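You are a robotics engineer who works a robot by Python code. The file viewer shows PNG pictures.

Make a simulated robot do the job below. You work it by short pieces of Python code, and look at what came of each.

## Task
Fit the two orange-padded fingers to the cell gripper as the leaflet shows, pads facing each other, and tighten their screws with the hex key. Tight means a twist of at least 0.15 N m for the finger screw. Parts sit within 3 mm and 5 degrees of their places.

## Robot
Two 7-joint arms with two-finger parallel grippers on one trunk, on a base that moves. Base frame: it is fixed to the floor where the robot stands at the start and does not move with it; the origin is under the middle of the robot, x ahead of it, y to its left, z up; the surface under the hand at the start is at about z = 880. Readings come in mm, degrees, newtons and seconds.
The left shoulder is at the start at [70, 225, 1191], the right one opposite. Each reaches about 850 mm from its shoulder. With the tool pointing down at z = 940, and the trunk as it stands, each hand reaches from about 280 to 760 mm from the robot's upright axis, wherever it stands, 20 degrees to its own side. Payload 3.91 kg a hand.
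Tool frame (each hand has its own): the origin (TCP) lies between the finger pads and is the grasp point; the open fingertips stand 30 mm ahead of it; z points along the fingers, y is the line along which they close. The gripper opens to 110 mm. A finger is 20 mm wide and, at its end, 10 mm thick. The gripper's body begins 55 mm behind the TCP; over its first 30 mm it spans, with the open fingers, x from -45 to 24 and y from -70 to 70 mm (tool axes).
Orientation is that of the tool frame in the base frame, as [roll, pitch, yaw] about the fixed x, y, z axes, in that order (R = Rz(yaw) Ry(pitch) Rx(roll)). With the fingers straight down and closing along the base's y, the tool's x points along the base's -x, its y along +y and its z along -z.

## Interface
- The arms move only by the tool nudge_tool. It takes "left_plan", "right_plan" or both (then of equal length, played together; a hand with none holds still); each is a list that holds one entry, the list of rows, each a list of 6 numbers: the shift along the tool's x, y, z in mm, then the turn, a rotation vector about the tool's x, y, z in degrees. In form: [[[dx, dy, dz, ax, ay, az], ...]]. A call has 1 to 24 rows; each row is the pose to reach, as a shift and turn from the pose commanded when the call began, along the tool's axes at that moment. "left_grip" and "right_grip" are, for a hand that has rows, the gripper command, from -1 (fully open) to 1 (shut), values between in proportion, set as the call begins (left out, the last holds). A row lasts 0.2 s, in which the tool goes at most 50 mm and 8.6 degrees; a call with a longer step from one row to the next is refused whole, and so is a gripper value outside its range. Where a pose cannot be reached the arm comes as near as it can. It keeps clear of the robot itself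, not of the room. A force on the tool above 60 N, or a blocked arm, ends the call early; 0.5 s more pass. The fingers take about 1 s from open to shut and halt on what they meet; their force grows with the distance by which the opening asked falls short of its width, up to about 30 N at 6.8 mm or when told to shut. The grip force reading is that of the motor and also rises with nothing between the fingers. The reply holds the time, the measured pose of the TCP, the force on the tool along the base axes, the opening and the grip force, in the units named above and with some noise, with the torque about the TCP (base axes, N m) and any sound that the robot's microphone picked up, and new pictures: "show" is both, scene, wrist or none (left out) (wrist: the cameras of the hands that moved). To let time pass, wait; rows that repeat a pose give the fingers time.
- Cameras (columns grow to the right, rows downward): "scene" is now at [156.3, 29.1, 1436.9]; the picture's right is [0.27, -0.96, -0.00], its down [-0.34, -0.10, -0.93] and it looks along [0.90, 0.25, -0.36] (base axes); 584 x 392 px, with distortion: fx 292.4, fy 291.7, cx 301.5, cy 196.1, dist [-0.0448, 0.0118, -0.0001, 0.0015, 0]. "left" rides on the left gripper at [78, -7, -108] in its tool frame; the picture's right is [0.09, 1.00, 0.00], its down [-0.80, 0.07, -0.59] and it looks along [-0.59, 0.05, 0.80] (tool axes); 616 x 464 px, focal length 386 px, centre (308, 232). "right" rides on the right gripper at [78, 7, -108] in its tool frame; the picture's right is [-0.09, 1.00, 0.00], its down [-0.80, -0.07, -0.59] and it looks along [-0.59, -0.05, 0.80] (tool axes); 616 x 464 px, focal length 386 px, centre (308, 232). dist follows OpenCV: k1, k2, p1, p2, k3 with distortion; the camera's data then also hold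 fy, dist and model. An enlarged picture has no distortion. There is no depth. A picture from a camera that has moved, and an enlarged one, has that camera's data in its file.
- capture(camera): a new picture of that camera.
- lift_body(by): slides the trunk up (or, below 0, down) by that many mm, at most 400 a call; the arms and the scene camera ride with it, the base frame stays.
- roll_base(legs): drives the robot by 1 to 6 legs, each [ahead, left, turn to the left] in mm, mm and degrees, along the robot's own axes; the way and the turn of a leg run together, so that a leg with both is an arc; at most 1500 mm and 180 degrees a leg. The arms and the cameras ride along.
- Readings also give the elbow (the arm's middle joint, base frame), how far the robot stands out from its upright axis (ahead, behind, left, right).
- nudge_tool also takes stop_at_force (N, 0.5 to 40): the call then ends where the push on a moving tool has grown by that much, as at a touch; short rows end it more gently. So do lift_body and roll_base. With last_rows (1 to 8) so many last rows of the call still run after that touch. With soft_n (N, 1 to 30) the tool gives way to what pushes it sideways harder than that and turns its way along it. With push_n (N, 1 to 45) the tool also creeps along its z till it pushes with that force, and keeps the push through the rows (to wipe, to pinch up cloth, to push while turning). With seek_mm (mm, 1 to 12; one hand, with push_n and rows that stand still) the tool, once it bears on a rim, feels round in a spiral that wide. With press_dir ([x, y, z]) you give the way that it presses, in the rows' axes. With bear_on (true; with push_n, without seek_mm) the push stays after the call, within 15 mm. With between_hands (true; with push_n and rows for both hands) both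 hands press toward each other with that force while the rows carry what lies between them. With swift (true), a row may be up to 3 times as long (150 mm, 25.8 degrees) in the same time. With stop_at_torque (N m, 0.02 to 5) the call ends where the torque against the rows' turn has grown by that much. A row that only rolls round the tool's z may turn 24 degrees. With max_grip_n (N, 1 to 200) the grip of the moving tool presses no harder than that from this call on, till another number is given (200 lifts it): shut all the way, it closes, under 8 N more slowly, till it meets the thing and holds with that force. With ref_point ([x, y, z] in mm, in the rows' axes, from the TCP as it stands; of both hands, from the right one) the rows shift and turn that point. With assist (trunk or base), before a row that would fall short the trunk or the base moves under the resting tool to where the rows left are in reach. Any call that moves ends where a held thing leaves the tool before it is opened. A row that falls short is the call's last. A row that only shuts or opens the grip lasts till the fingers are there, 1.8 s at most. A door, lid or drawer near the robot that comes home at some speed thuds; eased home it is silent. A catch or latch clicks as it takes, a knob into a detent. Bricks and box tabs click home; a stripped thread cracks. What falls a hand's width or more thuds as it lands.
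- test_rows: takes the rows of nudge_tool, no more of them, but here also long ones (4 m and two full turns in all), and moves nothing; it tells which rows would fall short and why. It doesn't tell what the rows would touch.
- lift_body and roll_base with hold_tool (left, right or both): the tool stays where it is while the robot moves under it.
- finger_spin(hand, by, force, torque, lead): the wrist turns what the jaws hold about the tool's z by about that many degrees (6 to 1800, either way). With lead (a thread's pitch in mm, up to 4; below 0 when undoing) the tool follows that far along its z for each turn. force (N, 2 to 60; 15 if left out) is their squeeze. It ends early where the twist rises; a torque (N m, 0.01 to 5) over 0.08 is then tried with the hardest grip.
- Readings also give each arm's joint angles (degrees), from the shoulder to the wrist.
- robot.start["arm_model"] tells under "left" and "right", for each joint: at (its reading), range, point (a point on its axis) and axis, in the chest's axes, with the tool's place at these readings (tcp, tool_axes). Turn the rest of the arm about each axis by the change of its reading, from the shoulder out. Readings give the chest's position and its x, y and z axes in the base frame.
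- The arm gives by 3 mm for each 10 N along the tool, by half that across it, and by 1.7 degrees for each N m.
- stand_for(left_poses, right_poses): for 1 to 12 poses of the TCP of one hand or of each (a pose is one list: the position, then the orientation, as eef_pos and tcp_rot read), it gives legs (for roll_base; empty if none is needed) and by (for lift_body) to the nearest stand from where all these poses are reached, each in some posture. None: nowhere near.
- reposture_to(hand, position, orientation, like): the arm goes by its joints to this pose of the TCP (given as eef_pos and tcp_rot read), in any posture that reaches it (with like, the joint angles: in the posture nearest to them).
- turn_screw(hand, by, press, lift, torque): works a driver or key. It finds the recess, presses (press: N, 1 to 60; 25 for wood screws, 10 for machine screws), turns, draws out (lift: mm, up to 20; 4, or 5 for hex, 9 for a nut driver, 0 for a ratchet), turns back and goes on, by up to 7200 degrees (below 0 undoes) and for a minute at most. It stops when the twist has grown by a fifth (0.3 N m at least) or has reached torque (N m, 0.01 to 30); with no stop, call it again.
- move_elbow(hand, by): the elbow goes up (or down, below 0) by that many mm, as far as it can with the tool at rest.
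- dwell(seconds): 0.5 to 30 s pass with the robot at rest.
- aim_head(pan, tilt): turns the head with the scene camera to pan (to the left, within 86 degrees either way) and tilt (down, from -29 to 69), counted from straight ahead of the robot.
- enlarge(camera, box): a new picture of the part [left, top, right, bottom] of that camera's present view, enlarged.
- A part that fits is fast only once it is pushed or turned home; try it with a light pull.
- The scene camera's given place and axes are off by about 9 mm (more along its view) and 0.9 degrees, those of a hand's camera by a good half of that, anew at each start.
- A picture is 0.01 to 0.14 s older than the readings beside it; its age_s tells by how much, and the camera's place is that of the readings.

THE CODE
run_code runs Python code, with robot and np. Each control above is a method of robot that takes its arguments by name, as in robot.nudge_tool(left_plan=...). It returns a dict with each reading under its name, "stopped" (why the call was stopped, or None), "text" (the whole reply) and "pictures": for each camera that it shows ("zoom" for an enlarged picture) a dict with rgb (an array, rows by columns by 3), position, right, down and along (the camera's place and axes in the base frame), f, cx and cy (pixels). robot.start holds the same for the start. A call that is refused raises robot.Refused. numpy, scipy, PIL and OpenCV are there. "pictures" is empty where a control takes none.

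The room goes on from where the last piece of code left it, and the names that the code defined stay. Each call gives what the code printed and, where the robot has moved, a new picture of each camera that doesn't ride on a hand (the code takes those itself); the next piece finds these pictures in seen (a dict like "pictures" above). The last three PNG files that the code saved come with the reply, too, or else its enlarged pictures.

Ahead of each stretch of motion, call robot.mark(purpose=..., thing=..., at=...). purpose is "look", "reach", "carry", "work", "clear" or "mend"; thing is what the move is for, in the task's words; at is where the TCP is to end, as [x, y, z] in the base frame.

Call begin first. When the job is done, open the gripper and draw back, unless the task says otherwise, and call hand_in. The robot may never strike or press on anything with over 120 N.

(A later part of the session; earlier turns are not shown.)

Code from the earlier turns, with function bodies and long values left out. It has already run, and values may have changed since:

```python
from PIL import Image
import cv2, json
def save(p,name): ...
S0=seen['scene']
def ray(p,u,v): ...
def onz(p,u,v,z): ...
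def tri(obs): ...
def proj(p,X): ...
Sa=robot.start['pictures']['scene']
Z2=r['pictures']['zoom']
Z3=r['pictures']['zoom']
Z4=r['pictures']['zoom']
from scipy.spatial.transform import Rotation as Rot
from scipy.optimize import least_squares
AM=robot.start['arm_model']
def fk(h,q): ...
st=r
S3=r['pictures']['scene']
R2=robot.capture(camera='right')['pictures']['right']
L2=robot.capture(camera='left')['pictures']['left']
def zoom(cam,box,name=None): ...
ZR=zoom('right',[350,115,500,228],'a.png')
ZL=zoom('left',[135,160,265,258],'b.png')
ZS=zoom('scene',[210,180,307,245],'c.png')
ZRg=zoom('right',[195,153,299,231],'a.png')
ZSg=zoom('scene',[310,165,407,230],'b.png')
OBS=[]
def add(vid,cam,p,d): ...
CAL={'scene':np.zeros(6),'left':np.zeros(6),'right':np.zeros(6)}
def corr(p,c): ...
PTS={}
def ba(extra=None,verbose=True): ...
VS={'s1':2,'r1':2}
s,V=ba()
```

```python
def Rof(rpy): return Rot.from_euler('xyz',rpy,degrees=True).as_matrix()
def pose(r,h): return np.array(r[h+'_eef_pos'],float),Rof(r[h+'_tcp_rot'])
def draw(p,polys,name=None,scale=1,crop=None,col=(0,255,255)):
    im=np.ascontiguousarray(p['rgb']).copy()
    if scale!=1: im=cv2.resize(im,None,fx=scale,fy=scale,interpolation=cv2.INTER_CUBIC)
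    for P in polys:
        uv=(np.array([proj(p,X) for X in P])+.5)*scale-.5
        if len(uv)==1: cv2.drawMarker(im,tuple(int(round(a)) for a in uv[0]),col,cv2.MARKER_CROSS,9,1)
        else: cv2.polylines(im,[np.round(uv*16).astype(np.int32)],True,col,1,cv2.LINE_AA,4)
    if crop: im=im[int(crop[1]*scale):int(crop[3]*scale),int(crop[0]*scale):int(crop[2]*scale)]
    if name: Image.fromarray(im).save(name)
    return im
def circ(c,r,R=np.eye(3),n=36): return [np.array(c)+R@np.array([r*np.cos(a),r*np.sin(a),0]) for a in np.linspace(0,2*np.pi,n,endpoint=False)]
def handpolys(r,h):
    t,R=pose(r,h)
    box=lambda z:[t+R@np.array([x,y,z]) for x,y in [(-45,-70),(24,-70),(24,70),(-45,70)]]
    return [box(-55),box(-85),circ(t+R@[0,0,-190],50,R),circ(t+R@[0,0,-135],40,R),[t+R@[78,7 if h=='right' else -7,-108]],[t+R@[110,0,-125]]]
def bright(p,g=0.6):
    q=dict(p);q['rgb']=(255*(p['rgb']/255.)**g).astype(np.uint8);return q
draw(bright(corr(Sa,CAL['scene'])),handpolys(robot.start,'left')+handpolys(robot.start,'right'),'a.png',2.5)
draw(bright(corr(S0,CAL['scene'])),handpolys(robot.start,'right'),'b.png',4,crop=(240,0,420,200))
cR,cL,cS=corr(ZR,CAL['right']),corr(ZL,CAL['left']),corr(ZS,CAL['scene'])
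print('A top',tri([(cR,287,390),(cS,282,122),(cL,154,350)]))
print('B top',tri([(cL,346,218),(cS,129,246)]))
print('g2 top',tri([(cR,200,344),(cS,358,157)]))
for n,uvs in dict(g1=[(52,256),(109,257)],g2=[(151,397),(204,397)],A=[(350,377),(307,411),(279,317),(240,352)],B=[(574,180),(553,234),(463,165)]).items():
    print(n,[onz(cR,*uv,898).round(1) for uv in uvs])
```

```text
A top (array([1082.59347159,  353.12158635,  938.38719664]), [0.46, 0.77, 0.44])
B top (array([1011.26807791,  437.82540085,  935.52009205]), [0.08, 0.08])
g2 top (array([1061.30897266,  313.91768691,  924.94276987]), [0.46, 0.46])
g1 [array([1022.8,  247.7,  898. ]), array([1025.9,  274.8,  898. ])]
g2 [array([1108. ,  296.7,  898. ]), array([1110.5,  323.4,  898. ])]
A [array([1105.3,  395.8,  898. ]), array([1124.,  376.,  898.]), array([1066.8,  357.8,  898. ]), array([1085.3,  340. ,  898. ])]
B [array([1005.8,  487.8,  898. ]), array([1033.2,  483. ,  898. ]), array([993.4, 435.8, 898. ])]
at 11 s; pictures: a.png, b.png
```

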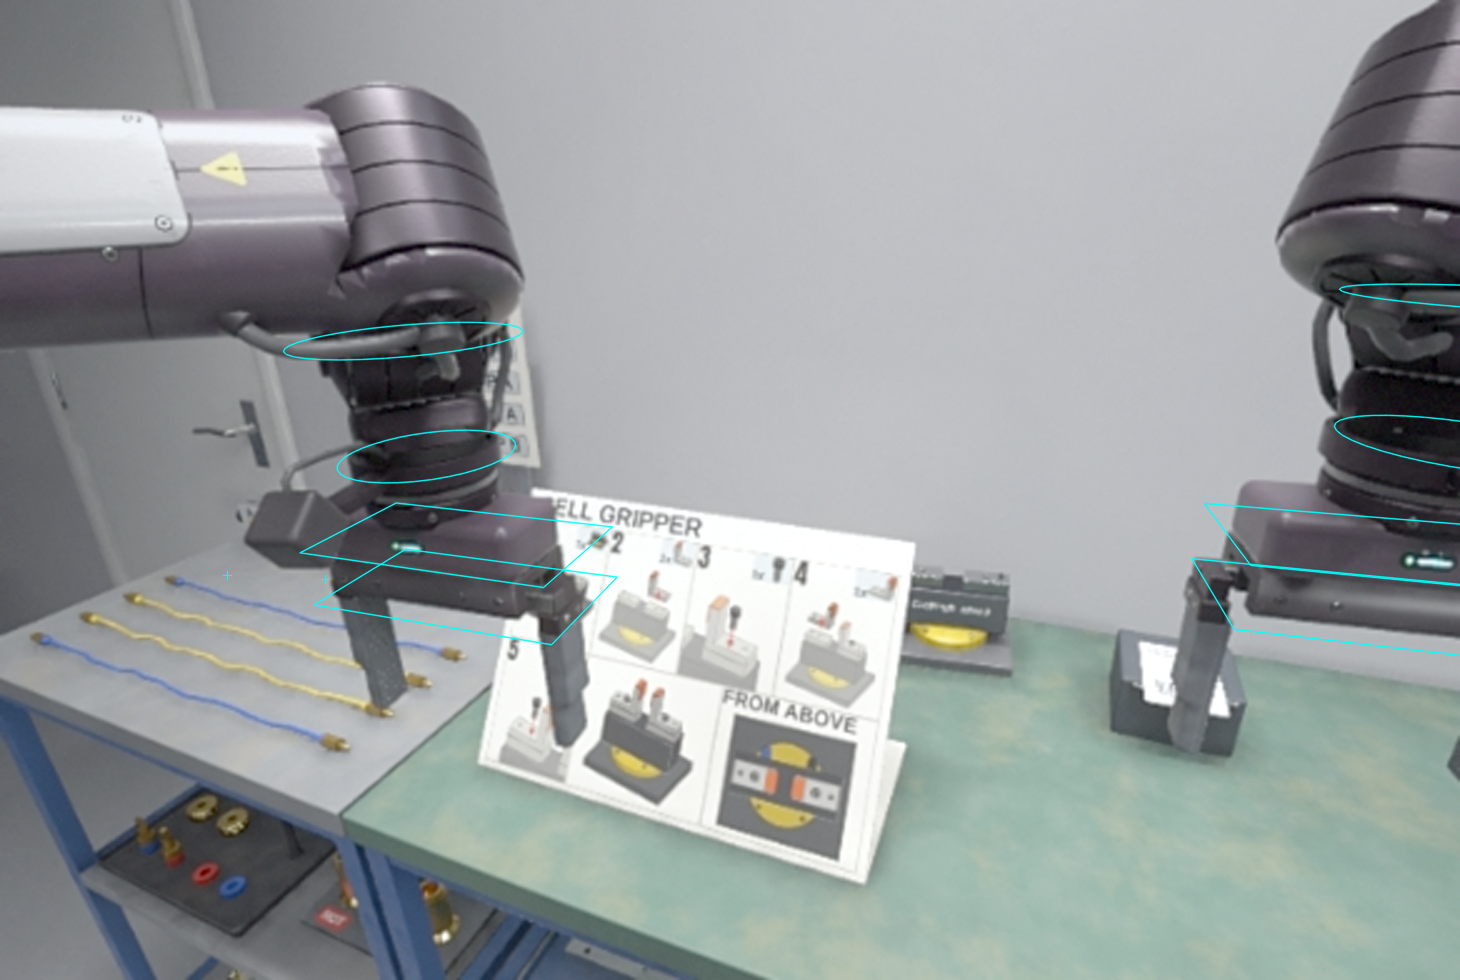

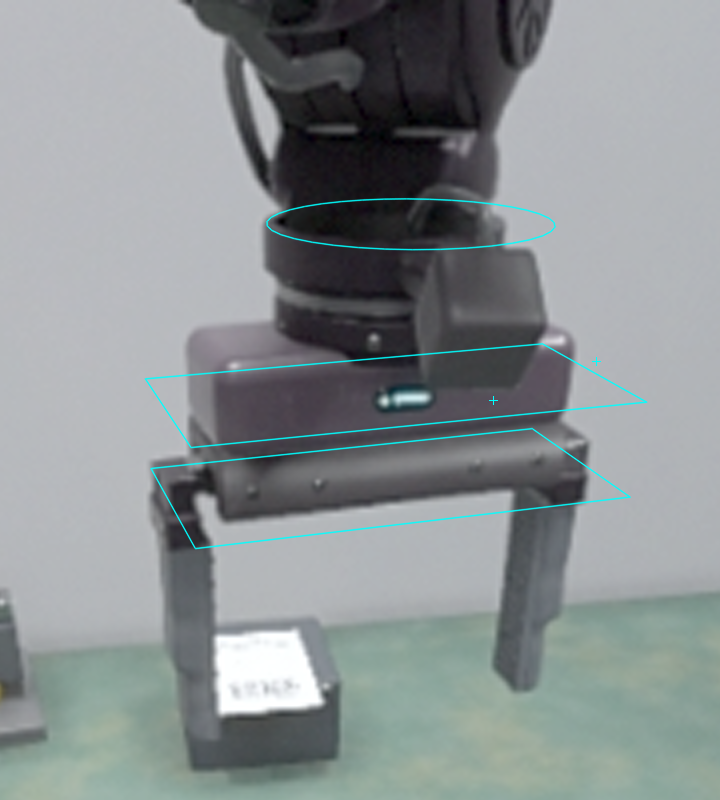

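```python
A5=np.radians(-5.3);b1=np.array([np.cos(A5),np.sin(A5)]);b2=np.array([-np.sin(A5),np.cos(A5)])
def Rz(a): return Rot.from_euler('z',a,degrees=True).as_matrix()
def Rdown(psi): return Rof([180,0,psi])
def segd(P):  # distance of point to leaflet sheet
    o=np.array([628,62,880.]);e1=np.array([40,420,0.]);e2=np.array([150,-8,266.])
    d=P-o;a=np.clip(d@e1/(e1@e1),0,1);b=np.clip(d@e2/(e2@e2),0,1)
    return np.linalg.norm(d-a*e1-b*e2)
def armpts(h,q,ch,Rc):
    t,R,p=fk(h,q);return ch+Rc@t,Rc@R,(Rc@p.T).T+ch
def clear(h,q,ch,Rc):
    t,R,p=armpts(h,q,ch,Rc);ch_=[p[1],p[3],p[4],p[5],t]
    return min(segd(a+(b-a)*s) for a,b in zip(ch_[:-1],ch_[1:]) for s in np.linspace(0,1,15))
def ik(h,P,R,ch,Rc,q0,w=0.02):
    rg=np.array(AM[h]['range']);q0=np.clip(np.array(q0,float),rg[:,0]+.01,rg[:,1]-.01)
    def f(q):
        t,Rq,p=armpts(h,q,ch,Rc)
        return np.concatenate([t-P,np.degrees(Rot.from_matrix(Rq@R.T).as_rotvec())*4,(q-q0)*w])
    s=least_squares(f,q0,bounds=(rg[:,0],rg[:,1]));return s.x,np.linalg.norm(s.fun[:6])
def follow(h,q,ch,Rc,P1,psi0,psi1,n=10):
    P0=armpts(h,q,ch,Rc)[0]
    for s in np.linspace(0,1,n+1)[1:]:
        q,e=ik(h,P0+(np.array(P1)-P0)*s,Rdown(psi0+(psi1-psi0)*s),ch,Rc,q)
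    return q,e
q0=np.array(st['right_joint angles'])
for hd in (45,55):
  for zc in (1280,1340):
    ch=np.array([253,332,zc]);Rc=Rz(hd)
    for n,P in dict(B=[1011,438,935],A=[1082,353,935],s1=[1062,462,938],s2=[1108,458,938],k=[1010,365,917],hL=[1040,59,1040],hR=[1041,-21,1040]).items():
        q,e=follow('right',q0,ch,Rc,P,180+hd,270)
        print(hd,zc,n,q.round(),round(e,1),'clear',round(clear('right',q,ch,Rc)),armpts('right',q,ch,Rc)[2][3].round())
```

```text
45 1280 B [  94.   30. -147.   36.  -54.   44.   65.] 0.0 clear 97 [ 746.  310. 1285.]
45 1280 A [  83.   31. -147.   13.  -54.   54.   50.] 18.9 clear 71 [ 746.  297. 1233.]
45 1280 s1 [  85.   22. -147.   14.  -53.   52.   61.] 27.8 clear 69 [ 730.  342. 1238.]
45 1280 s2 [  83.   24. -147.   11.  -46.   51.   63.] 55.0 clear 65 [ 733.  333. 1231.]
45 1280 k [  99.   41. -147.   49.  -51.   37.   62.] 0.0 clear 106 [ 758.  248. 1299.]
45 1280 hL [ 100.   59. -147.   14.  -81.   48.    1.] 2.5 clear 145 [ 753.  155. 1293.]
45 1280 hR [  97.   65. -147.   10.  -77.   49.   -4.] 19.7 clear 134 [ 745.  127. 1281.]
45 1340 B [  83.   26. -147.   25.  -47.   47.   67.] 0.0 clear 96 [ 736.  326. 1292.]
45 1340 A [  75.   30. -147.    9.  -42.   54.   60.] 23.7 clear 83 [ 737.  296. 1256.]
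45 1340 s1 [  77.   22. -147.   11.  -43.   51.   68.] 33.6 clear 81 [ 723.  340. 1262.]
45 1340 s2 [  76.   24. -147.    9.  -37.   50.   70.] 61.7 clear 81 [ 726.  330. 1258.]
45 1340 k [  88.   38. -147.   41.  -43.   39.   66.] 0.0 clear 111 [ 755.  266. 1316.]
45 1340 hL [  97.   63. -147.   24.  -67.   47.   14.] 0.1 clear 184 [ 748.  137. 1342.]
45 1340 hR [  74.   62. -147.    2.  -58.   68.   13.] 9.6 clear 132 [ 743.  137. 1283.]
55 1280 B [ 103.   49. -147.   52.  -55.   34.   64.] 0.0 clear 121 [ 772.  295. 1310.]
55 1280 A [  81.   43. -147.   12.  -57.   57.   46.] 2.7 clear 72 [ 764.  324. 1229.]
55 1280 s1 [  84.   34. -147.   13.  -57.   55.   56.] 8.5 clear 73 [ 750.  371. 1236.]
55 1280 s2 [  82.   36. -147.   10.  -49.   55.   59.] 35.4 clear 67 [ 752.  362. 1228.]
55 1280 k [ 106.   60. -147.   58.  -55.   28.   58.] 0.0 clear 120 [ 775.  238. 1307.]
55 1280 hL [ 102.   72. -147.   10.  -84.   45.   -6.] 2.8 clear 139 [ 766.  178. 1286.]
55 1280 hR [  84.   76. -147.    2.  -75.   62.   -6.] 20.0 clear 110 [ 759.  159. 1255.]
55 1340 B [  93.   46. -147.   46.  -46.   36.   69.] 0.0 clear 127 [ 771.  313. 1334.]
55 1340 A [  70.   41. -147.    6.  -41.   61.   60.] 4.8 clear 79 [ 753.  323. 1245.]
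55 1340 s1 [  75.   33. -147.   10.  -45.   56.   65.] 12.4 clear 82 [ 742.  369. 1257.]
55 1340 s2 [  73.   35. -147.    7.  -37.   55.   69.] 40.1 clear 80 [ 744.  358. 1251.]
55 1340 k [  94.   56. -147.   53.  -44.   31.   64.] 0.0 clear 128 [ 776.  260. 1336.]
55 1340 hL [ 103.   78. -147.   24.  -72.   41.    6.] 0.0 clear 186 [ 757.  151. 1341.]
55 1340 hR [  70.   77. -147.    8.  -48.   71.   21.] 0.1 clear 144 [ 753.  148. 1297.]
at 11 s; pictures: none, as the robot has not moved
```

```python
ql=np.array(st['left_joint angles'])
def bxy(u,v): return b1*u+b2*v
jobs=dict(B=([1011,438,935],-11),A=([1082,353,935],134),s1=([1062,462,938],-90),s2=([1108,458,938],175),k=([1010,365,917],140),k2=([1010,365,917],-40),fR=([1041,0,1040],181),fL=([1041,40,1040],181),hL=([1040,59,1040],91),hR=([1041,-21,1040],-89))
for hd in (-60,-70):
  for zc in (1320,):
    for n,(P,psi) in jobs.items():
      for off in (-50,50):
        v=b2@P[:2]+off
        ch=np.array([*bxy(226,v),zc]);Rc=Rz(hd)
        q,e=follow('left',ql,ch,Rc,P,180+hd,psi)
        print(hd,zc,n,round(v),q.round(),round(e,1),'clear',round(clear('left',q,ch,Rc)),armpts('left',q,ch,Rc)[2][3].round())
```

```text
-60 1320 B 480 [-57. 123. -10.  72. -22.  35. -20.] 0.0 clear 142 [ 788.  513. 1393.]
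-60 1320 B 580 [-66. 136.  -5.  69. -15.  38.  -3.] 1.4 clear 137 [ 790.  541. 1390.]
-60 1320 A 401 [-66. 125.  -9.  58. -13.  42. 129.] 28.0 clear 157 [ 785.  418. 1372.]
-60 1320 A 501 [-66. 133.  -6.  62. -12.  39. 139.] 46.6 clear 159 [ 786.  475. 1386.]
-60 1320 s1 508 [-66. 126.  -9.  60. -14.  42. -94.] 7.6 clear 154 [ 794.  520. 1373.]
-60 1320 s1 608 [-66. 134.  -6.  64. -13.  39. -84.] 27.0 clear 160 [ 794.  576. 1388.]
-60 1320 s2 508 [-66. 125.  -9.  56. -13.  42. 171.] 36.9 clear 164 [ 795.  525. 1372.]
-60 1320 s2 608 [-66. 130.   0.  60. -20.  38. 172.] 56.1 clear 176 [ 799.  596. 1381.]
-60 1320 k 407 [-66. 116.   9.  65. -37.  31. 119.] 0.0 clear 134 [ 787.  462. 1357.]
-60 1320 k 507 [-66. 134.  -4.  70. -15.  34. 147.] 15.6 clear 131 [ 785.  476. 1388.]
-60 1320 k2 407 [-64. 126. -11.  69. -13.  36. -42.] 0.0 clear 133 [ 784.  422. 1380.]
-60 1320 k2 507 [-66. 134.  -5.  70. -14.  34. -33.] 15.6 clear 131 [ 785.  476. 1388.]
-60 1320 fR 46 [-62. 122.  10.  47. -54.  47. 145.] 0.0 clear 209 [ 751.   74. 1381.]
-60 1320 fR 146 [-66. 135.   2.  48. -35.  55. 170.] 0.1 clear 205 [ 749.  109. 1390.]
-60 1320 fL 86 [-60. 122.  10.  48. -54.  46. 145.] 0.0 clear 210 [ 754.  118. 1384.]
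-60 1320 fL 186 [-66. 134.   6.  48. -40.  53. 166.] 0.0 clear 205 [ 754.  152. 1389.]
-60 1320 hL 105 [-55. 124.  -2.  54. -43.  49.  65.] 0.0 clear 214 [ 751.  134. 1401.]
-60 1320 hL 205 [-65. 134.   6.  49. -40.  53.  76.] 0.0 clear 206 [ 756.  173. 1392.]
-60 1320 hR 25 [-55. 133. -25.  57.  -3.  55. -84.] 0.0 clear 219 [ 737.   23. 1418.]
-60 1320 hR 125 [-64. 141. -18.  52.   1.  58. -71.] 0.0 clear 208 [ 739.   73. 1404.]
-70 1320 B 480 [-27. 108. -32.  73. -34.  30. -33.] 0.0 clear 146 [ 792.  523. 1385.]
-70 1320 B 580 [-52. 119. -12.  72. -26.  33. -15.] 0.0 clear 145 [ 803.  546. 1391.]
-70 1320 A 401 [-66. 113. -14.  51. -13.  47. 127.] 5.7 clear 154 [ 795.  385. 1349.]
-70 1320 A 501 [-66. 121. -10.  56. -14.  43. 136.] 20.7 clear 159 [ 798.  443. 1365.]
-70 1320 s1 508 [-56. 115. -26.  61.  -8.  43. -93.] 0.0 clear 157 [ 801.  490. 1374.]
-70 1320 s1 608 [-66. 122. -10.  58. -14.  44. -87.] 0.9 clear 158 [ 806.  544. 1368.]
-70 1320 s2 508 [-66. 113. -14.  49. -12.  48. 169.] 14.9 clear 157 [ 804.  492. 1349.]
-70 1320 s2 608 [-66. 120.  -7.  54. -18.  43. 172.] 29.6 clear 169 [ 809.  556. 1362.]
-70 1320 k 407 [  6.  91. -40.  63. -59.  16.  97.] 0.0 clear 126 [ 783.  487. 1315.]
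-70 1320 k 507 [-63. 111.   8.  66. -40.  29. 123.] 0.0 clear 137 [ 804.  493. 1354.]
-70 1320 k2 407 [-41. 109. -26.  71. -25.  32. -55.] 0.0 clear 138 [ 789.  428. 1378.]
-70 1320 k2 507 [-60. 121. -12.  69. -17.  35. -38.] 0.0 clear 136 [ 796.  454. 1380.]
-70 1320 fR 46 [-38. 109. -10.  50. -58.  42. 139.] 0.0 clear 215 [ 755.   67. 1384.]
-70 1320 fR 146 [-57. 118.   7.  48. -56.  45. 150.] 0.0 clear 212 [ 764.  108. 1382.]
-70 1320 fL 86 [-35. 109. -11.  51. -59.  41. 138.] 0.0 clear 215 [ 758.  112. 1385.]
-70 1320 fL 186 [-55. 117.   7.  49. -56.  44. 150.] 0.0 clear 213 [ 768.  152. 1384.]
-70 1320 hL 105 [-32. 112. -20.  56. -52.  43.  55.] 0.0 clear 219 [ 757.  129. 1399.]
-70 1320 hL 205 [-50. 120.  -4.  55. -47.  47.  68.] 0.0 clear 217 [ 765.  169. 1401.]
-70 1320 hR 25 [-38. 122. -39.  61. -13.  53. -95.] 0.0 clear 228 [ 742.   12. 1426.]
-70 1320 hR 125 [-51. 129. -27.  59.  -8.  54. -81.] 0.0 clear 220 [ 746.   58. 1422.]
at 11 s; pictures: none, as the robot has not moved
```

```python
for hd in (-70,):
  for zc in (1200,1240):
    for n,(P,psi) in jobs.items():
      for v in ((480,) if P[1]>200 else (100,200)):
        ch=np.array([*bxy(226,v),zc]);Rc=Rz(hd)
        q,e=follow('left',ql,ch,Rc,P,180+hd,psi)
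        print(hd,zc,n,round(v),q.round(),round(e,1),'clear',round(clear('left',q,ch,Rc)),armpts('left',q,ch,Rc)[2][3].round())
ZB=zoom('left',[190,175,268,233],'a.png')
```

```text
-70 1200 B 480 [ -5. 121. -45.  81. -43.  37. -35.] 0.0 clear 122 [ 761.  539. 1339.]
-70 1200 A 480 [-52. 119.  -2.  48. -52.  49. 104.] 0.0 clear 110 [ 793.  444. 1273.]
-70 1200 s1 480 [ -24.  123.  -48.   69.  -19.   50. -103.] 0.0 clear 130 [ 771.  491. 1334.]
-70 1200 s2 480 [-47. 112. -13.  41. -51.  55. 134.] 0.0 clear 102 [ 797.  481. 1260.]
-70 1200 k 480 [-16. 107. -13.  72. -66.  24. 108.] 0.0 clear 101 [ 788.  532. 1274.]
-70 1200 k2 480 [-26. 124. -31.  79. -32.  40. -50.] 0.0 clear 115 [ 770.  478. 1338.]
-70 1200 fR 100 [-36. 122. -10.  46. -70.  53. 135.] 0.0 clear 163 [ 744.   79. 1317.]
-70 1200 fR 200 [-53. 131.  -0.  39. -67.  61. 145.] 0.0 clear 151 [ 747.  109. 1303.]
-70 1200 fL 100 [-28. 120. -17.  48. -71.  51. 131.] 0.0 clear 166 [ 743.  105. 1320.]
-70 1200 fL 200 [-45. 127.  -2.  44. -70.  55. 140.] 0.0 clear 160 [ 751.  144. 1314.]
-70 1200 hL 100 [-21. 122. -28.  54. -63.  54.  47.] 0.0 clear 174 [ 736.  116. 1335.]
-70 1200 hL 200 [-36. 127. -14.  52. -60.  56.  58.] 0.0 clear 172 [ 745.  162. 1334.]
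-70 1200 hR 100 [-33. 135. -40.  62. -14.  64. -89.] 0.0 clear 184 [ 716.   52. 1364.]
-70 1200 hR 200 [-45. 140. -29.  55.  -8.  68. -74.] 0.0 clear 171 [ 723.  102. 1347.]
-70 1240 B 480 [-10. 117. -44.  80. -39.  34. -34.] 0.0 clear 132 [ 772.  534. 1358.]
-70 1240 A 480 [-60. 117.   2.  47. -46.  48. 108.] 0.0 clear 125 [ 797.  441. 1293.]
-70 1240 s1 480 [ -30.  119.  -44.   67.  -16.   47. -101.] 0.0 clear 141 [ 782.  488. 1350.]
-70 1240 s2 480 [-56. 110.  -8.  41. -43.  53. 140.] 0.0 clear 118 [ 800.  480. 1281.]
-70 1240 k 480 [-27. 105.  -9.  71. -60.  24. 110.] 0.0 clear 116 [ 793.  523. 1299.]
-70 1240 k2 480 [-34. 121. -27.  77. -29.  37. -48.] 0.0 clear 125 [ 781.  470. 1354.]
-70 1240 fR 100 [-38. 118.  -6.  48. -67.  48. 138.] 0.0 clear 182 [ 751.   88. 1340.]
-70 1240 fR 200 [-56. 128.   5.  41. -64.  55. 148.] 0.0 clear 173 [ 754.  118. 1330.]
-70 1240 fL 100 [-28. 116. -14.  50. -69.  45. 134.] 0.0 clear 184 [ 750.  115. 1342.]
-70 1240 fL 200 [-47. 123.   2.  46. -67.  49. 144.] 0.0 clear 180 [ 759.  153. 1338.]
-70 1240 hL 100 [-22. 118. -26.  55. -60.  49.  49.] 0.0 clear 191 [ 743.  124. 1357.]
-70 1240 hL 200 [-39. 124. -11.  54. -57.  52.  61.] 0.0 clear 190 [ 753.  168. 1358.]
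-70 1240 hR 100 [-37. 133. -37.  62. -14.  60. -88.] 0.0 clear 199 [ 727.   52. 1387.]
-70 1240 hR 200 [-49. 138. -27.  55.  -6.  64. -73.] 0.0 clear 187 [ 732.  100. 1370.]
at 11 s; pictures: a.png
```

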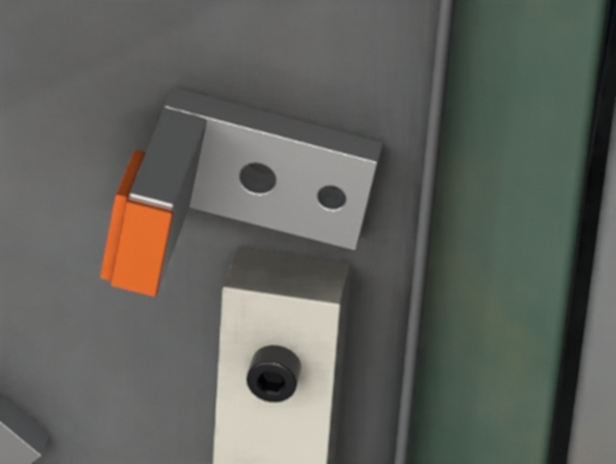

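```python
def upd(r):
    global st; st=r; return r
def brief(r,hs=('left',)):
    print('t',r['time'],'stopped',r['stopped'],'base',r['robot x, y, heading'],'chest z',r['chest position'][2])
    for h in hs:
        q=np.array(r[h+'_joint angles'])
        print(h,r[h+'_eef_pos'],r[h+'_tcp_rot'],'F',r[h+'_force'],'M',r[h+'_moment'],'w',r[h+'_width'],'gf',r[h+'_grasp_force'],'\n   q',q,'elbow',r[h+'_elbow'],'leaflet clr',round(clear(h,q,np.array(r['chest position']),np.array(r['chest axes']).T)))
    known=('time','left_','right_','trunk','robot x','stands','chest','head')
    for l in r['text'].split('\n'):
        if not l.startswith(known) or 'mean' in l: print('  >',l)
def leg_to(xy,hd):
    x,y,h=st['robot x, y, heading'];d=Rz(-h)[:2,:2]@(np.array(xy)-[x,y]);a=np.radians(hd-h)
    if abs(a)>1e-3: d=Rz(-np.degrees(a)/2)[:2,:2]@d*(a/2)/np.sin(a/2)
    return [float(d[0]),float(d[1]),float(hd-h)]
robot.mark(purpose='reach',thing='first orange-padded finger',at=[1011,438,935])
lg=leg_to(bxy(220,480),-70);print(lg)
upd(robot.roll_base(legs=[lg]));brief(st,('left','right'))
if st['stopped'] is None:
    upd(robot.aim_head(pan=62,tilt=45))
    upd(robot.lift_body(by=-190));brief(st,('left','right'))
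for i in range(3):
    p=robot.capture(camera='left')['pictures']['left'];print(p['position'],p['along'])
save(p,'a.png')
```

```text
[-67.97301733238716, 118.13866764730945, -69.6]
t 14.7 stopped None base [258.5, 460.1, -69.4] chest z 1434.7
left [667.4, 153.3, 1441.6] [-180.0, 0.0, 110.7] F [-1.2, 0.3, 0.1] M [0.01, -0.01, 0.01] w 110.2 gf 0.0 
   q [-13.6 146.4  33.8 102.3 -82.9  54.3 130.7] elbow [668.3, 459.7, 1679.9] leaflet clr 320
right [284.5, -49.8, 1458.1] [179.9, -0.1, 110.7] F [-0.2, -0.1, -0.4] M [0.02, 0.01, -0.01] w 110.3 gf 0.0 
   q [ 152.3   16.9 -132.9   85.   -84.1   58.7  137.5] elbow [58.5, 153.9, 1690.7] leaflet clr 594
t 19.5 stopped None base [258.4, 460.0, -69.4] chest z 1244.9
left [668.8, 155.5, 1251.1] [-180.0, 0.0, 110.7] F [-0.2, -0.6, 0.0] M [0.04, 0.0, -0.02] w 110.2 gf 0.1 
   q [-13.6 146.4  33.9 102.2 -83.   54.3 130.6] elbow [668.0, 458.1, 1491.3] leaflet clr 162
right [286.0, -51.1, 1269.6] [-180.0, -0.1, 110.7] F [1.1, 0.3, 0.4] M [-0.01, 0.0, -0.02] w 110.3 gf 0.0 
   q [ 152.4   16.6 -133.1   84.7  -84.1   59.   137.3] elbow [57.2, 154.1, 1496.7] leaflet clr 503
[ 636.8  225.5 1359.6] [ 0.258  -0.5352 -0.8044]
[ 636.8  225.5 1359.6] [ 0.258  -0.5352 -0.8044]
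[ 636.8  225.5 1359.6] [ 0.258  -0.5352 -0.8044]
at 19 s; pictures: scene, a.png
```

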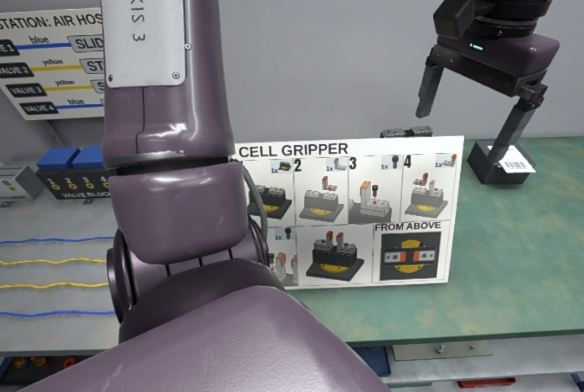

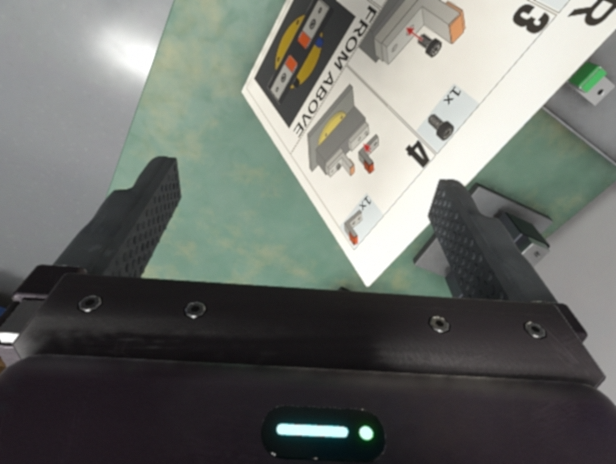

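```python
from scipy.interpolate import PchipInterpolator, CubicSpline
def psi_of(R): return np.degrees(np.arctan2(R[1,0],R[0,0]))
def gw(w): return float(np.clip(1-w/55.,-1,1))
def rows_of(h,poses,base=None):
    t0,R0=base if base is not None else pose(st,h)
    return [[float(x) for x in np.concatenate([R0.T@(np.array(P)-t0),np.degrees(Rot.from_matrix(R0.T@R).as_rotvec())])] for P,R in poses]
def smooth_poly(W,rad):
    W=[np.array(w,float) for w in W];out=[W[0]]
    for i in range(1,len(W)-1):
        a,b,c=W[i-1],W[i],W[i+1];la,lc=np.linalg.norm(a-b),np.linalg.norm(c-b)
        p=b+(a-b)*min(rad/la,.5);q=b+(c-b)*min(rad/lc,.5)
        out+=[(1-s)**2*p+2*s*(1-s)*b+s*s*q for s in np.linspace(0,1,15)]
    out.append(W[-1]);out=np.array(out);L=np.concatenate([[0],np.cumsum(np.linalg.norm(np.diff(out,axis=0),axis=1)+1e-9)])
    return (lambda s:np.array([np.interp(s*L[-1],L,out[:,k]) for k in range(3)])),L[-1]
def plan(h,way,R1=None,turn=None,win=(0,1),v=42,w=8.0,rad=60,nmin=2):
    """poses along a rounded polyline; 'turn' is the turn about the vertical in degrees (sets the way round)"""
    t0,R0=pose(st,h);f,L=smooth_poly([t0]+list(way),rad)
    if R1 is None: R1=R0
    turn=turn or 0
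    rv=Rot.from_matrix(R1@(Rz(turn)@R0).T).as_rotvec()
    def at(s):
        k=np.clip((s-win[0])/(win[1]-win[0]),0,1)
        return f(s),Rot.from_rotvec(rv*k).as_matrix()@Rz(turn*k)@R0
    S=np.linspace(0,1,401);Ps=[at(s) for s in S]
    c=[max(np.linalg.norm(b[0]-a[0])/v,np.degrees(Rot.from_matrix(a[1].T@b[1]).magnitude())/w)+1e-9 for a,b in zip(Ps[:-1],Ps[1:])]
    C=np.concatenate([[0],np.cumsum(c)]);n=nmin
    while True:
        wt=np.array([min(1,(i+.8)/2.2,(n-i-.2)/2.2) for i in range(n)])
        if wt.sum()>=C[-1]: break
        n+=1
    return [at(np.interp(u*C[-1],C,S)) for u in np.cumsum(wt)/wt.sum()]
def test(h,poses):
    k=max(1,int(np.ceil(len(poses)/24)));ps=poses[::-1][::k][::-1]
    return robot.test_rows(**{h+'_plan':[rows_of(h,ps)]})
def run(h,poses,grip=None,**kw):
    nc=int(np.ceil(len(poses)/24));k=int(np.ceil(len(poses)/nc));base=None
    for i in range(0,len(poses),k):
        a={h+'_plan':[rows_of(h,poses[i:i+k],base)]}
        if grip is not None and i==0: a[h+'_grip']=grip
        upd(robot.nudge_tool(**a,**kw));base=poses[min(i+k,len(poses))-1]
        if st['stopped']: break
    brief(st,(h,));t,R=pose(st,h)
    print('   err',(t-poses[-1][0]).round(1),np.degrees(Rot.from_matrix(R@poses[-1][1].T).as_rotvec()).round(2))
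    return st
def cap(h,name=None):
    p=robot.capture(camera=h)['pictures'][h]
    if name: save(p,name)
    return p
ps=plan('left',[[950,385,1245],[1000,430,1110]],Rdown(45),turn=-65.7,rad=90)
r=test('left',ps);print(len(ps),r)
```

```text
14 {'stopped': None, 'text': 'every row is in reach', 'every row is in reach': '', 'pictures': {}}
at 19 s; pictures: scene
```

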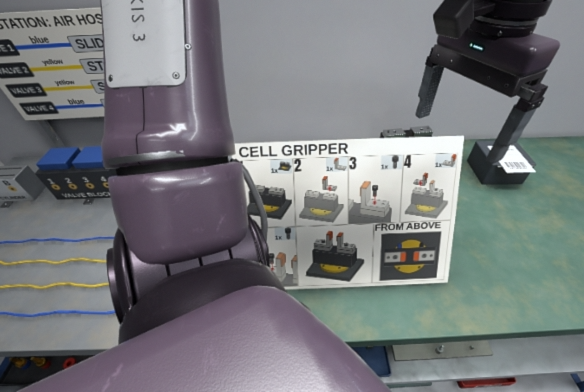

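```python
run('left',ps,grip=gw(34))
L3=cap('left','a.png'); st3=st
for n in ['B_p','A_p','s1','s2','kt','g1','g2']: print(n,proj(corr(L3,CAL['left']),PTS[n]).round())
```

```text
t 23.5 stopped None base [258.4, 460.0, -69.4] chest z 1245.1
left [998.6, 428.6, 1109.9] [-179.9, 0.1, 45.1] F [0.0, -0.7, 1.2] M [-0.01, 0.02, -0.04] w 33.9 gf 0.1 
   q [  0.8 131.7 -39.1  80.2 -59.7  47.2  12.4] elbow [716.3, 545.4, 1436.6] leaflet clr 182
  > left joints allow a turn about the tool's z of: [210.0, -170.0]
   err [-1.4 -1.4 -0.1] [-0.    0.14  0.1 ]
B_p [287.   1.]
A_p [465.  24.]
s1 [351. -29.]
s2 [416. -79.]
kt [407. 120.]
g1 [433. 196.]
g2 [495. 103.]
at 24 s; pictures: scene, a.png
```

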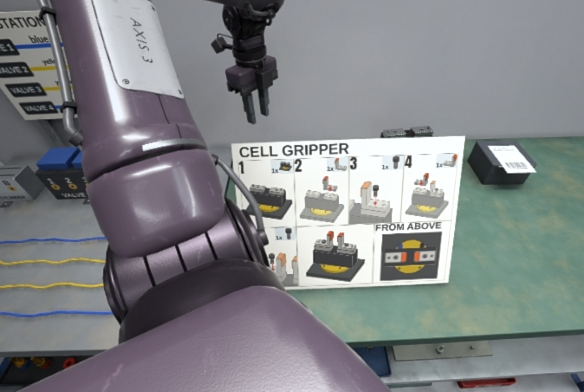

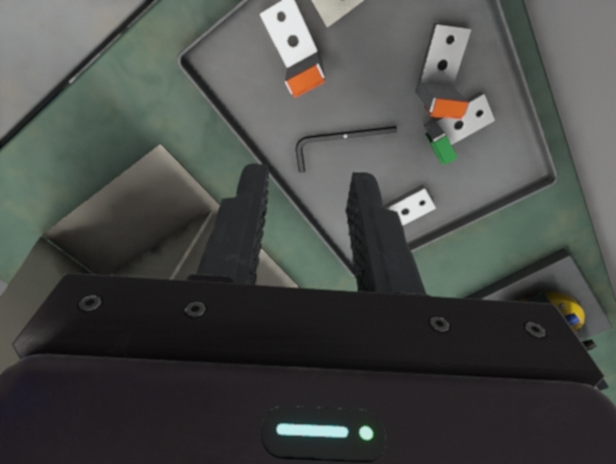

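```python
def zat(cam,u,v,w=104,name=None):
    W,H=(584,392) if cam=='scene' else (616,464);h=w*H/W
    l=np.clip(u-w/2,0,W-w);t=np.clip(v-h/2,0,H-h)
    return zoom(cam,[l,t,l+w,t+h],name)
def mosaic(ps,name,cols=2):
    ims=[p['rgb'] if isinstance(p,dict) else p for p in ps];H=max(i.shape[0] for i in ims);W=max(i.shape[1] for i in ims)
    n=int(np.ceil(len(ims)/cols));M=np.zeros((n*H,cols*W,3),np.uint8)
    for k,i in enumerate(ims): M[(k//cols)*H:(k//cols)*H+i.shape[0],(k%cols)*W:(k%cols)*W+i.shape[1]]=i
    Image.fromarray(M).save(name)
z3=[zat('left',295,50,140),zat('left',455,90,200),zat('left',348,150,130),zat('left',415,205,104)]
mosaic(z3,'a.png')
```

```text
at 24 s; pictures: a.png
```

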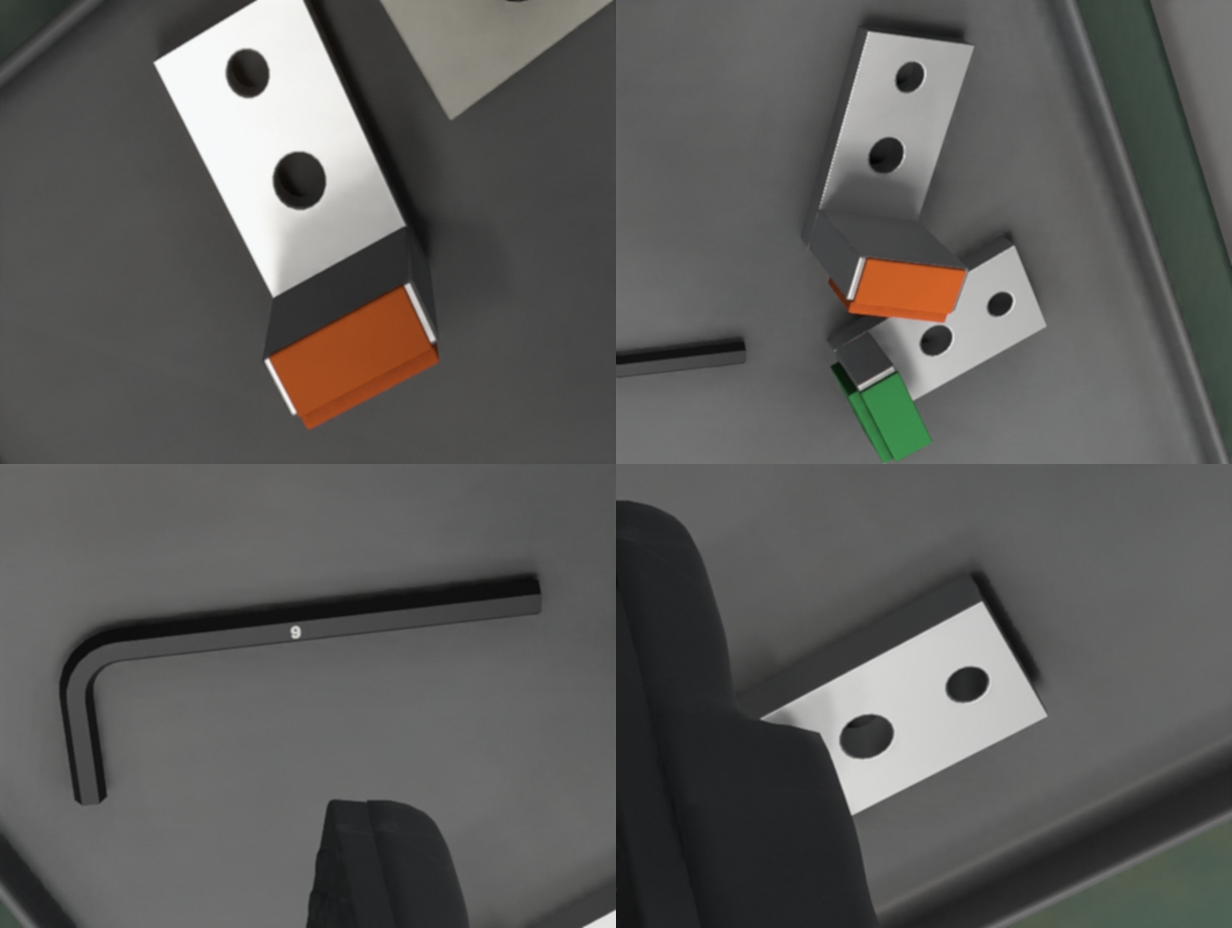

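```python
from scipy.ndimage import map_coordinates, gaussian_filter
def hole(p,u,v,r,sign=1,lo=.6,hi=1.45):
    g=gaussian_filter(p['rgb'].astype(float).mean(2),1.0)
    for it in range(2):
        pts=[];rs=np.arange(r*lo,r*hi,.1)
        for a in np.linspace(0,2*np.pi,72,endpoint=False):
            pr=map_coordinates(g,[v+rs*np.sin(a),u+rs*np.cos(a)],order=1,mode='nearest')
            d=gaussian_filter(np.gradient(pr),7)*sign;k=np.argmax(d);pts.append([u+rs[k]*np.cos(a),v+rs[k]*np.sin(a)])
        pts=np.array(pts,np.float32)
        for j in range(3):
            (u,v),(a,b),an=cv2.fitEllipse(pts);Rm=Rz(-an)[:2,:2];q=(pts-[u,v])@Rm.T
            e=np.abs(np.hypot(q[:,0]/(a/2),q[:,1]/(b/2))-1)*r;pts=pts[e<max(.5,2.5*np.median(e))]
    print('  hole',round(u,1),round(v,1),'axes',round(a,1),round(b,1),len(pts))
    return (u,v)
STAND={'s1':'S0','r1':'S0','r2':'S1','l2':'S1','s3':'S1'}; OFF={'S0':np.zeros(3),'S1':np.zeros(3),'T1':np.zeros(3)}; REF='T1'; cur='T1'
C0=np.array([1040,250,0.])
def tomap(p,o):
    q=dict(p);R=Rz(o[2]);q['position']=R@(np.array(p['position'])-C0)+C0+[o[0],o[1],0]
    for k in ('right','down','along'): q[k]=R@np.array(p[k])
    return q
def here(P,s=None):
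    o=OFF[s or cur];return Rz(-o[2])@(np.array(P)-C0-[o[0],o[1],0])+C0
def add(vid,cam,p,d,sig=1.0):
    STAND.setdefault(vid,cur);OFF.setdefault(cur,np.zeros(3))
    for k,(u,v) in d.items(): OBS.append((vid,cam,{kk:vv for kk,vv in p.items() if kk!='rgb'},k,u,v,sig))
OBS=[o if len(o)==7 else o+(1.3,) for o in OBS]
def extra0(C,P):
    r=[]
    zs=[P[n][2] for n in ('A_p','A_s','B_p','B_s','g1','g2','g1s','g2s') if n in P]
    r+=[(z-np.mean(zs))/.1 for z in zs]
    zs=[P[n][2] for n in ('hL','hR')];r+=[(zs[0]-zs[1])/.1,(P['s1'][2]-P['s2'][2])/.1,(P['fL'][2]-P['fR'][2])/.1]
    return r
EXTRA=[extra0]
def ba(show=None):
    names=sorted({o[3] for o in OBS});vids=sorted({o[0] for o in OBS});cams=['scene','left','right'];sts=[s for s in OFF if s!=REF]
    for n in names:
        if n not in PTS:
            ob=[(tomap(corr(o[2],CAL[o[1]]),OFF[STAND[o[0]]]),o[4],o[5]) for o in OBS if o[3]==n]
            PTS[n]=tri(ob)[0] if len({o[0] for o in OBS if o[3]==n})>1 else onz(*ob[0],900)
    x0=np.concatenate([CAL[c] for c in cams]+[np.zeros(6*len(vids))]+[PTS[n] for n in names]+[OFF[s] for s in sts])
    a=18+6*len(vids);b=a+3*len(names)
    def un(x):
        O={s:x[b+3*i:b+3*i+3] for i,s in enumerate(sts)};O[REF]=np.zeros(3)
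        return {c:x[6*i:6*i+6] for i,c in enumerate(cams)},{v:x[18+6*i:24+6*i] for i,v in enumerate(vids)},{n:x[a+3*i:a+3*i+3] for i,n in enumerate(names)},O
    byv={}
    for vid,cam,p,n,u,v,sg in OBS:
        o,d=ray(p,u,v);M=np.array([p['right'],p['down'],p['along']]);c=M@d
        byv.setdefault(vid,dict(cam=cam,p=p,l=[]))['l'].append((n,c[0]/c[2],c[1]/c[2],p['f']/sg))
    def f(x):
        C,V,P,O=un(x);r=[]
        for vid,e in byv.items():
            q=tomap(corr(e['p'],C[e['cam']]+V[vid]),O[STAND[vid]]);M=np.array([q['right'],q['down'],q['along']])
            for n,xx,yy,w in e['l']:
                c=M@(P[n]-q['position']);r+=[(c[0]/c[2]-xx)*w,(c[1]/c[2]-yy)*w]
        r+=list(C['scene']/[5,5,8,.55,.55,.55])+list(C['left']/[3,3,4,.3,.3,.3])+list(C['right']/[3,3,4,.3,.3,.3])
        for v in vids: r+=list(V[v]/(np.array([.4,.4,.4,.07,.07,.07])*VS.get(v,1)))
        for n in names: r+=list((P[n]-PTS[n])/300)
        for s in sts: r+=list(O[s]/[20,20,1.5])
        for e in EXTRA: r+=list(e(C,P))
        return np.array(r)
    s=least_squares(f,x0,method='lm');C,V,P,O=un(s.x);CAL.update(C);PTS.update(P);OFF.update(O)
    sd=np.sqrt(np.diag(np.linalg.inv(s.jac.T@s.jac)));Cs,Vs,Ps,Os=un(sd)
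    print('cost',round(s.cost,1),'n',len(OBS))
    for c in cams: print(c,C[c].round(2),Cs[c].round(2))
    for n in names:
        if show is None or n in show: print(n,here(P[n]).round(1),Ps[n].round(1))
    for k in sts[-3:]: print(k,O[k].round(2),Os[k].round(2))
    i=0
    for vid,e in byv.items():
        for l in e['l']:
            if np.abs(s.fun[i:i+2]).max()>2.5: print('  big',vid,l[0],s.fun[i:i+2].round(1))
            i+=2
    global VV; VV=V
VS={'s1':2,'r1':2,'s3':2}
add('l3','left',z3[0],dict(B_p=hole(z3[0],247,73,23),B_s=hole(z3[0],299,180,27)))
add('l3','left',z3[1],dict(A_p=hole(z3[1],293,77,15),A_s=hole(z3[1],270,155,18),g2=hole(z3[1],384,304,13),g2s=hole(z3[1],320,340,16)))
add('l3','left',z3[3],dict(g1=hole(z3[3],351,220,20),g1s=hole(z3[3],250,272,25)))
add('l2','left',ZB,dict(B_s=hole(ZB,257,179,17),B_p=hole(ZB,332,198,14)))
add('l2','left',ZB,dict(Bt=np.mean([(127,203),(171,210),(155,295),(111,288)],0)),1.5)
add('l3','left',z3[0],dict(Bt=np.mean([(269,358),(404,287),(433,345),(298,415)],0)),1.5)
ba()
```

```text
hole 247.2 72.9 axes 43.0 49.2 72
  hole 299.0 180.1 axes 52.8 58.0 72
  hole 293.2 76.7 axes 25.9 32.8 72
  hole 269.6 154.9 axes 31.7 38.4 72
  hole 383.5 303.7 axes 21.2 27.8 72
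  hole 319.6 340.1 axes 27.1 34.6 72
  hole 350.7 220.1 axes 34.0 44.3 72
  hole 250.1 272.1 axes 42.7 55.2 72
  hole 257.3 177.5 axes 29.3 37.2 72
  hole 331.2 196.7 axes 22.6 29.0 72
cost 6.2 n 47
scene [-1.85  1.98  3.   -0.39 -0.62  0.48] [4.18 4.29 4.07 0.27 0.27 0.23]
left [ 0.21  0.31 -3.3   0.14  0.05  0.04] [2.65 2.58 3.11 0.18 0.18 0.23]
right [-1.19 -0.74  0.93  0.18 -0.23 -0.17] [2.64 2.61 2.94 0.22 0.21 0.2 ]
A_p [1100.7  373.2  885.5] [2.7 3.2 4.5]
A_s [1086.9  360.2  885.5] [2.6 3.2 4.5]
B_p [1008.8  471.2  885.5] [2.6 2.8 4.5]
B_s [1004.5  452.6  885.4] [2.6 2.8 4.5]
Bt [1000.   432.4  928.6] [2.6 2.9 4.4]
fL [996.5  35.4 905.2] [4.1 4.9 5.1]
fR [997.  -22.2 905.2] [4.2 5.2 5.1]
g1 [1006.4  253.5  885.5] [2.7 3.7 4.5]
g1s [987.3 255.4 885.5] [2.7 3.7 4.5]
g2 [1092.6  302.9  885.5] [2.7 3.5 4.5]
g2s [1073.5  304.9  885.5] [2.7 3.5 4.5]
hL [1030.7   47.5  975.3] [4.2 4.8 4.7]
hR [1031.8  -33.4  975.3] [4.3 5.3 4.7]
kt [1027.3  334.5  879.3] [3.5 3.4 5.5]
s1 [1055.8  456.7  901.6] [3.  2.9 4.7]
s2 [1102.1  451.8  901.6] [3.1 2.9 4.7]
S0 [-14.43 -12.41  -0.25] [7.66 6.6  0.29]
S1 [-13.62  -7.09  -0.2 ] [5.69 4.86 0.21]
at 24 s; pictures: none, as the robot has not moved
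```

```python
ps=plan('left',[[1000.5,432,1000]],Rdown(-13),turn=-58)
run('left',ps); st4=st
L4=cap('left','a.png')
def camnow(p,cam): return tomap(corr(p,CAL[cam]),OFF[cur])
for n in ['B_p','B_s','Bt','A_p','s1','s2','kt','g1','g2']: print(n,proj(camnow(L4,'left'),PTS[n]).round())
```

```text
t 25.7 stopped None base [258.4, 460.0, -69.4] chest z 1245.1
left [1000.2, 433.5, 999.5] [-179.8, 0.2, -13.2] F [0.1, -0.5, 0.8] M [0.01, 0.04, -0.01] w 33.9 gf 0.1 
   q [ -8.5 126.9 -45.7  84.5 -36.4  40.8 -31.7] elbow [739.3, 527.5, 1410.8] leaflet clr 165
  > left joints allow a turn about the tool's z of: [200.0, -230.0]
   err [-0.3  1.5 -0.5] [ 0.24  0.15 -0.2 ]
B_p [245. 112.]
B_s [277. 115.]
Bt [313. 148.]
A_p [ 417. -130.]
s1 [247.  24.]
s2 [ 232. -104.]
kt [484.  40.]
g1 [636.  61.]
g2 [ 585. -136.]
at 26 s; pictures: scene, a.png
```

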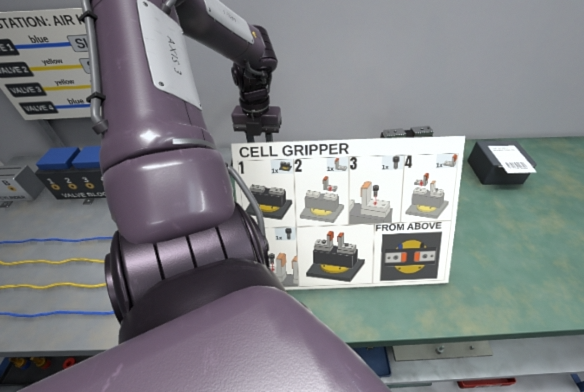

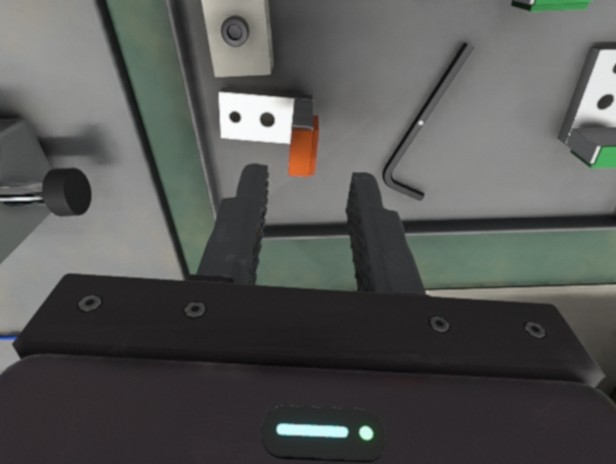

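```python
z4=[zat('left',268,133,130),zat('left',240,40,104),zat('left',440,120,230),zat('left',310,200,160)]
mosaic(z4,'a.png')
z4b=zat('left',590,100,104,'b.png')
```

```text
at 26 s; pictures: a.png, b.png
```

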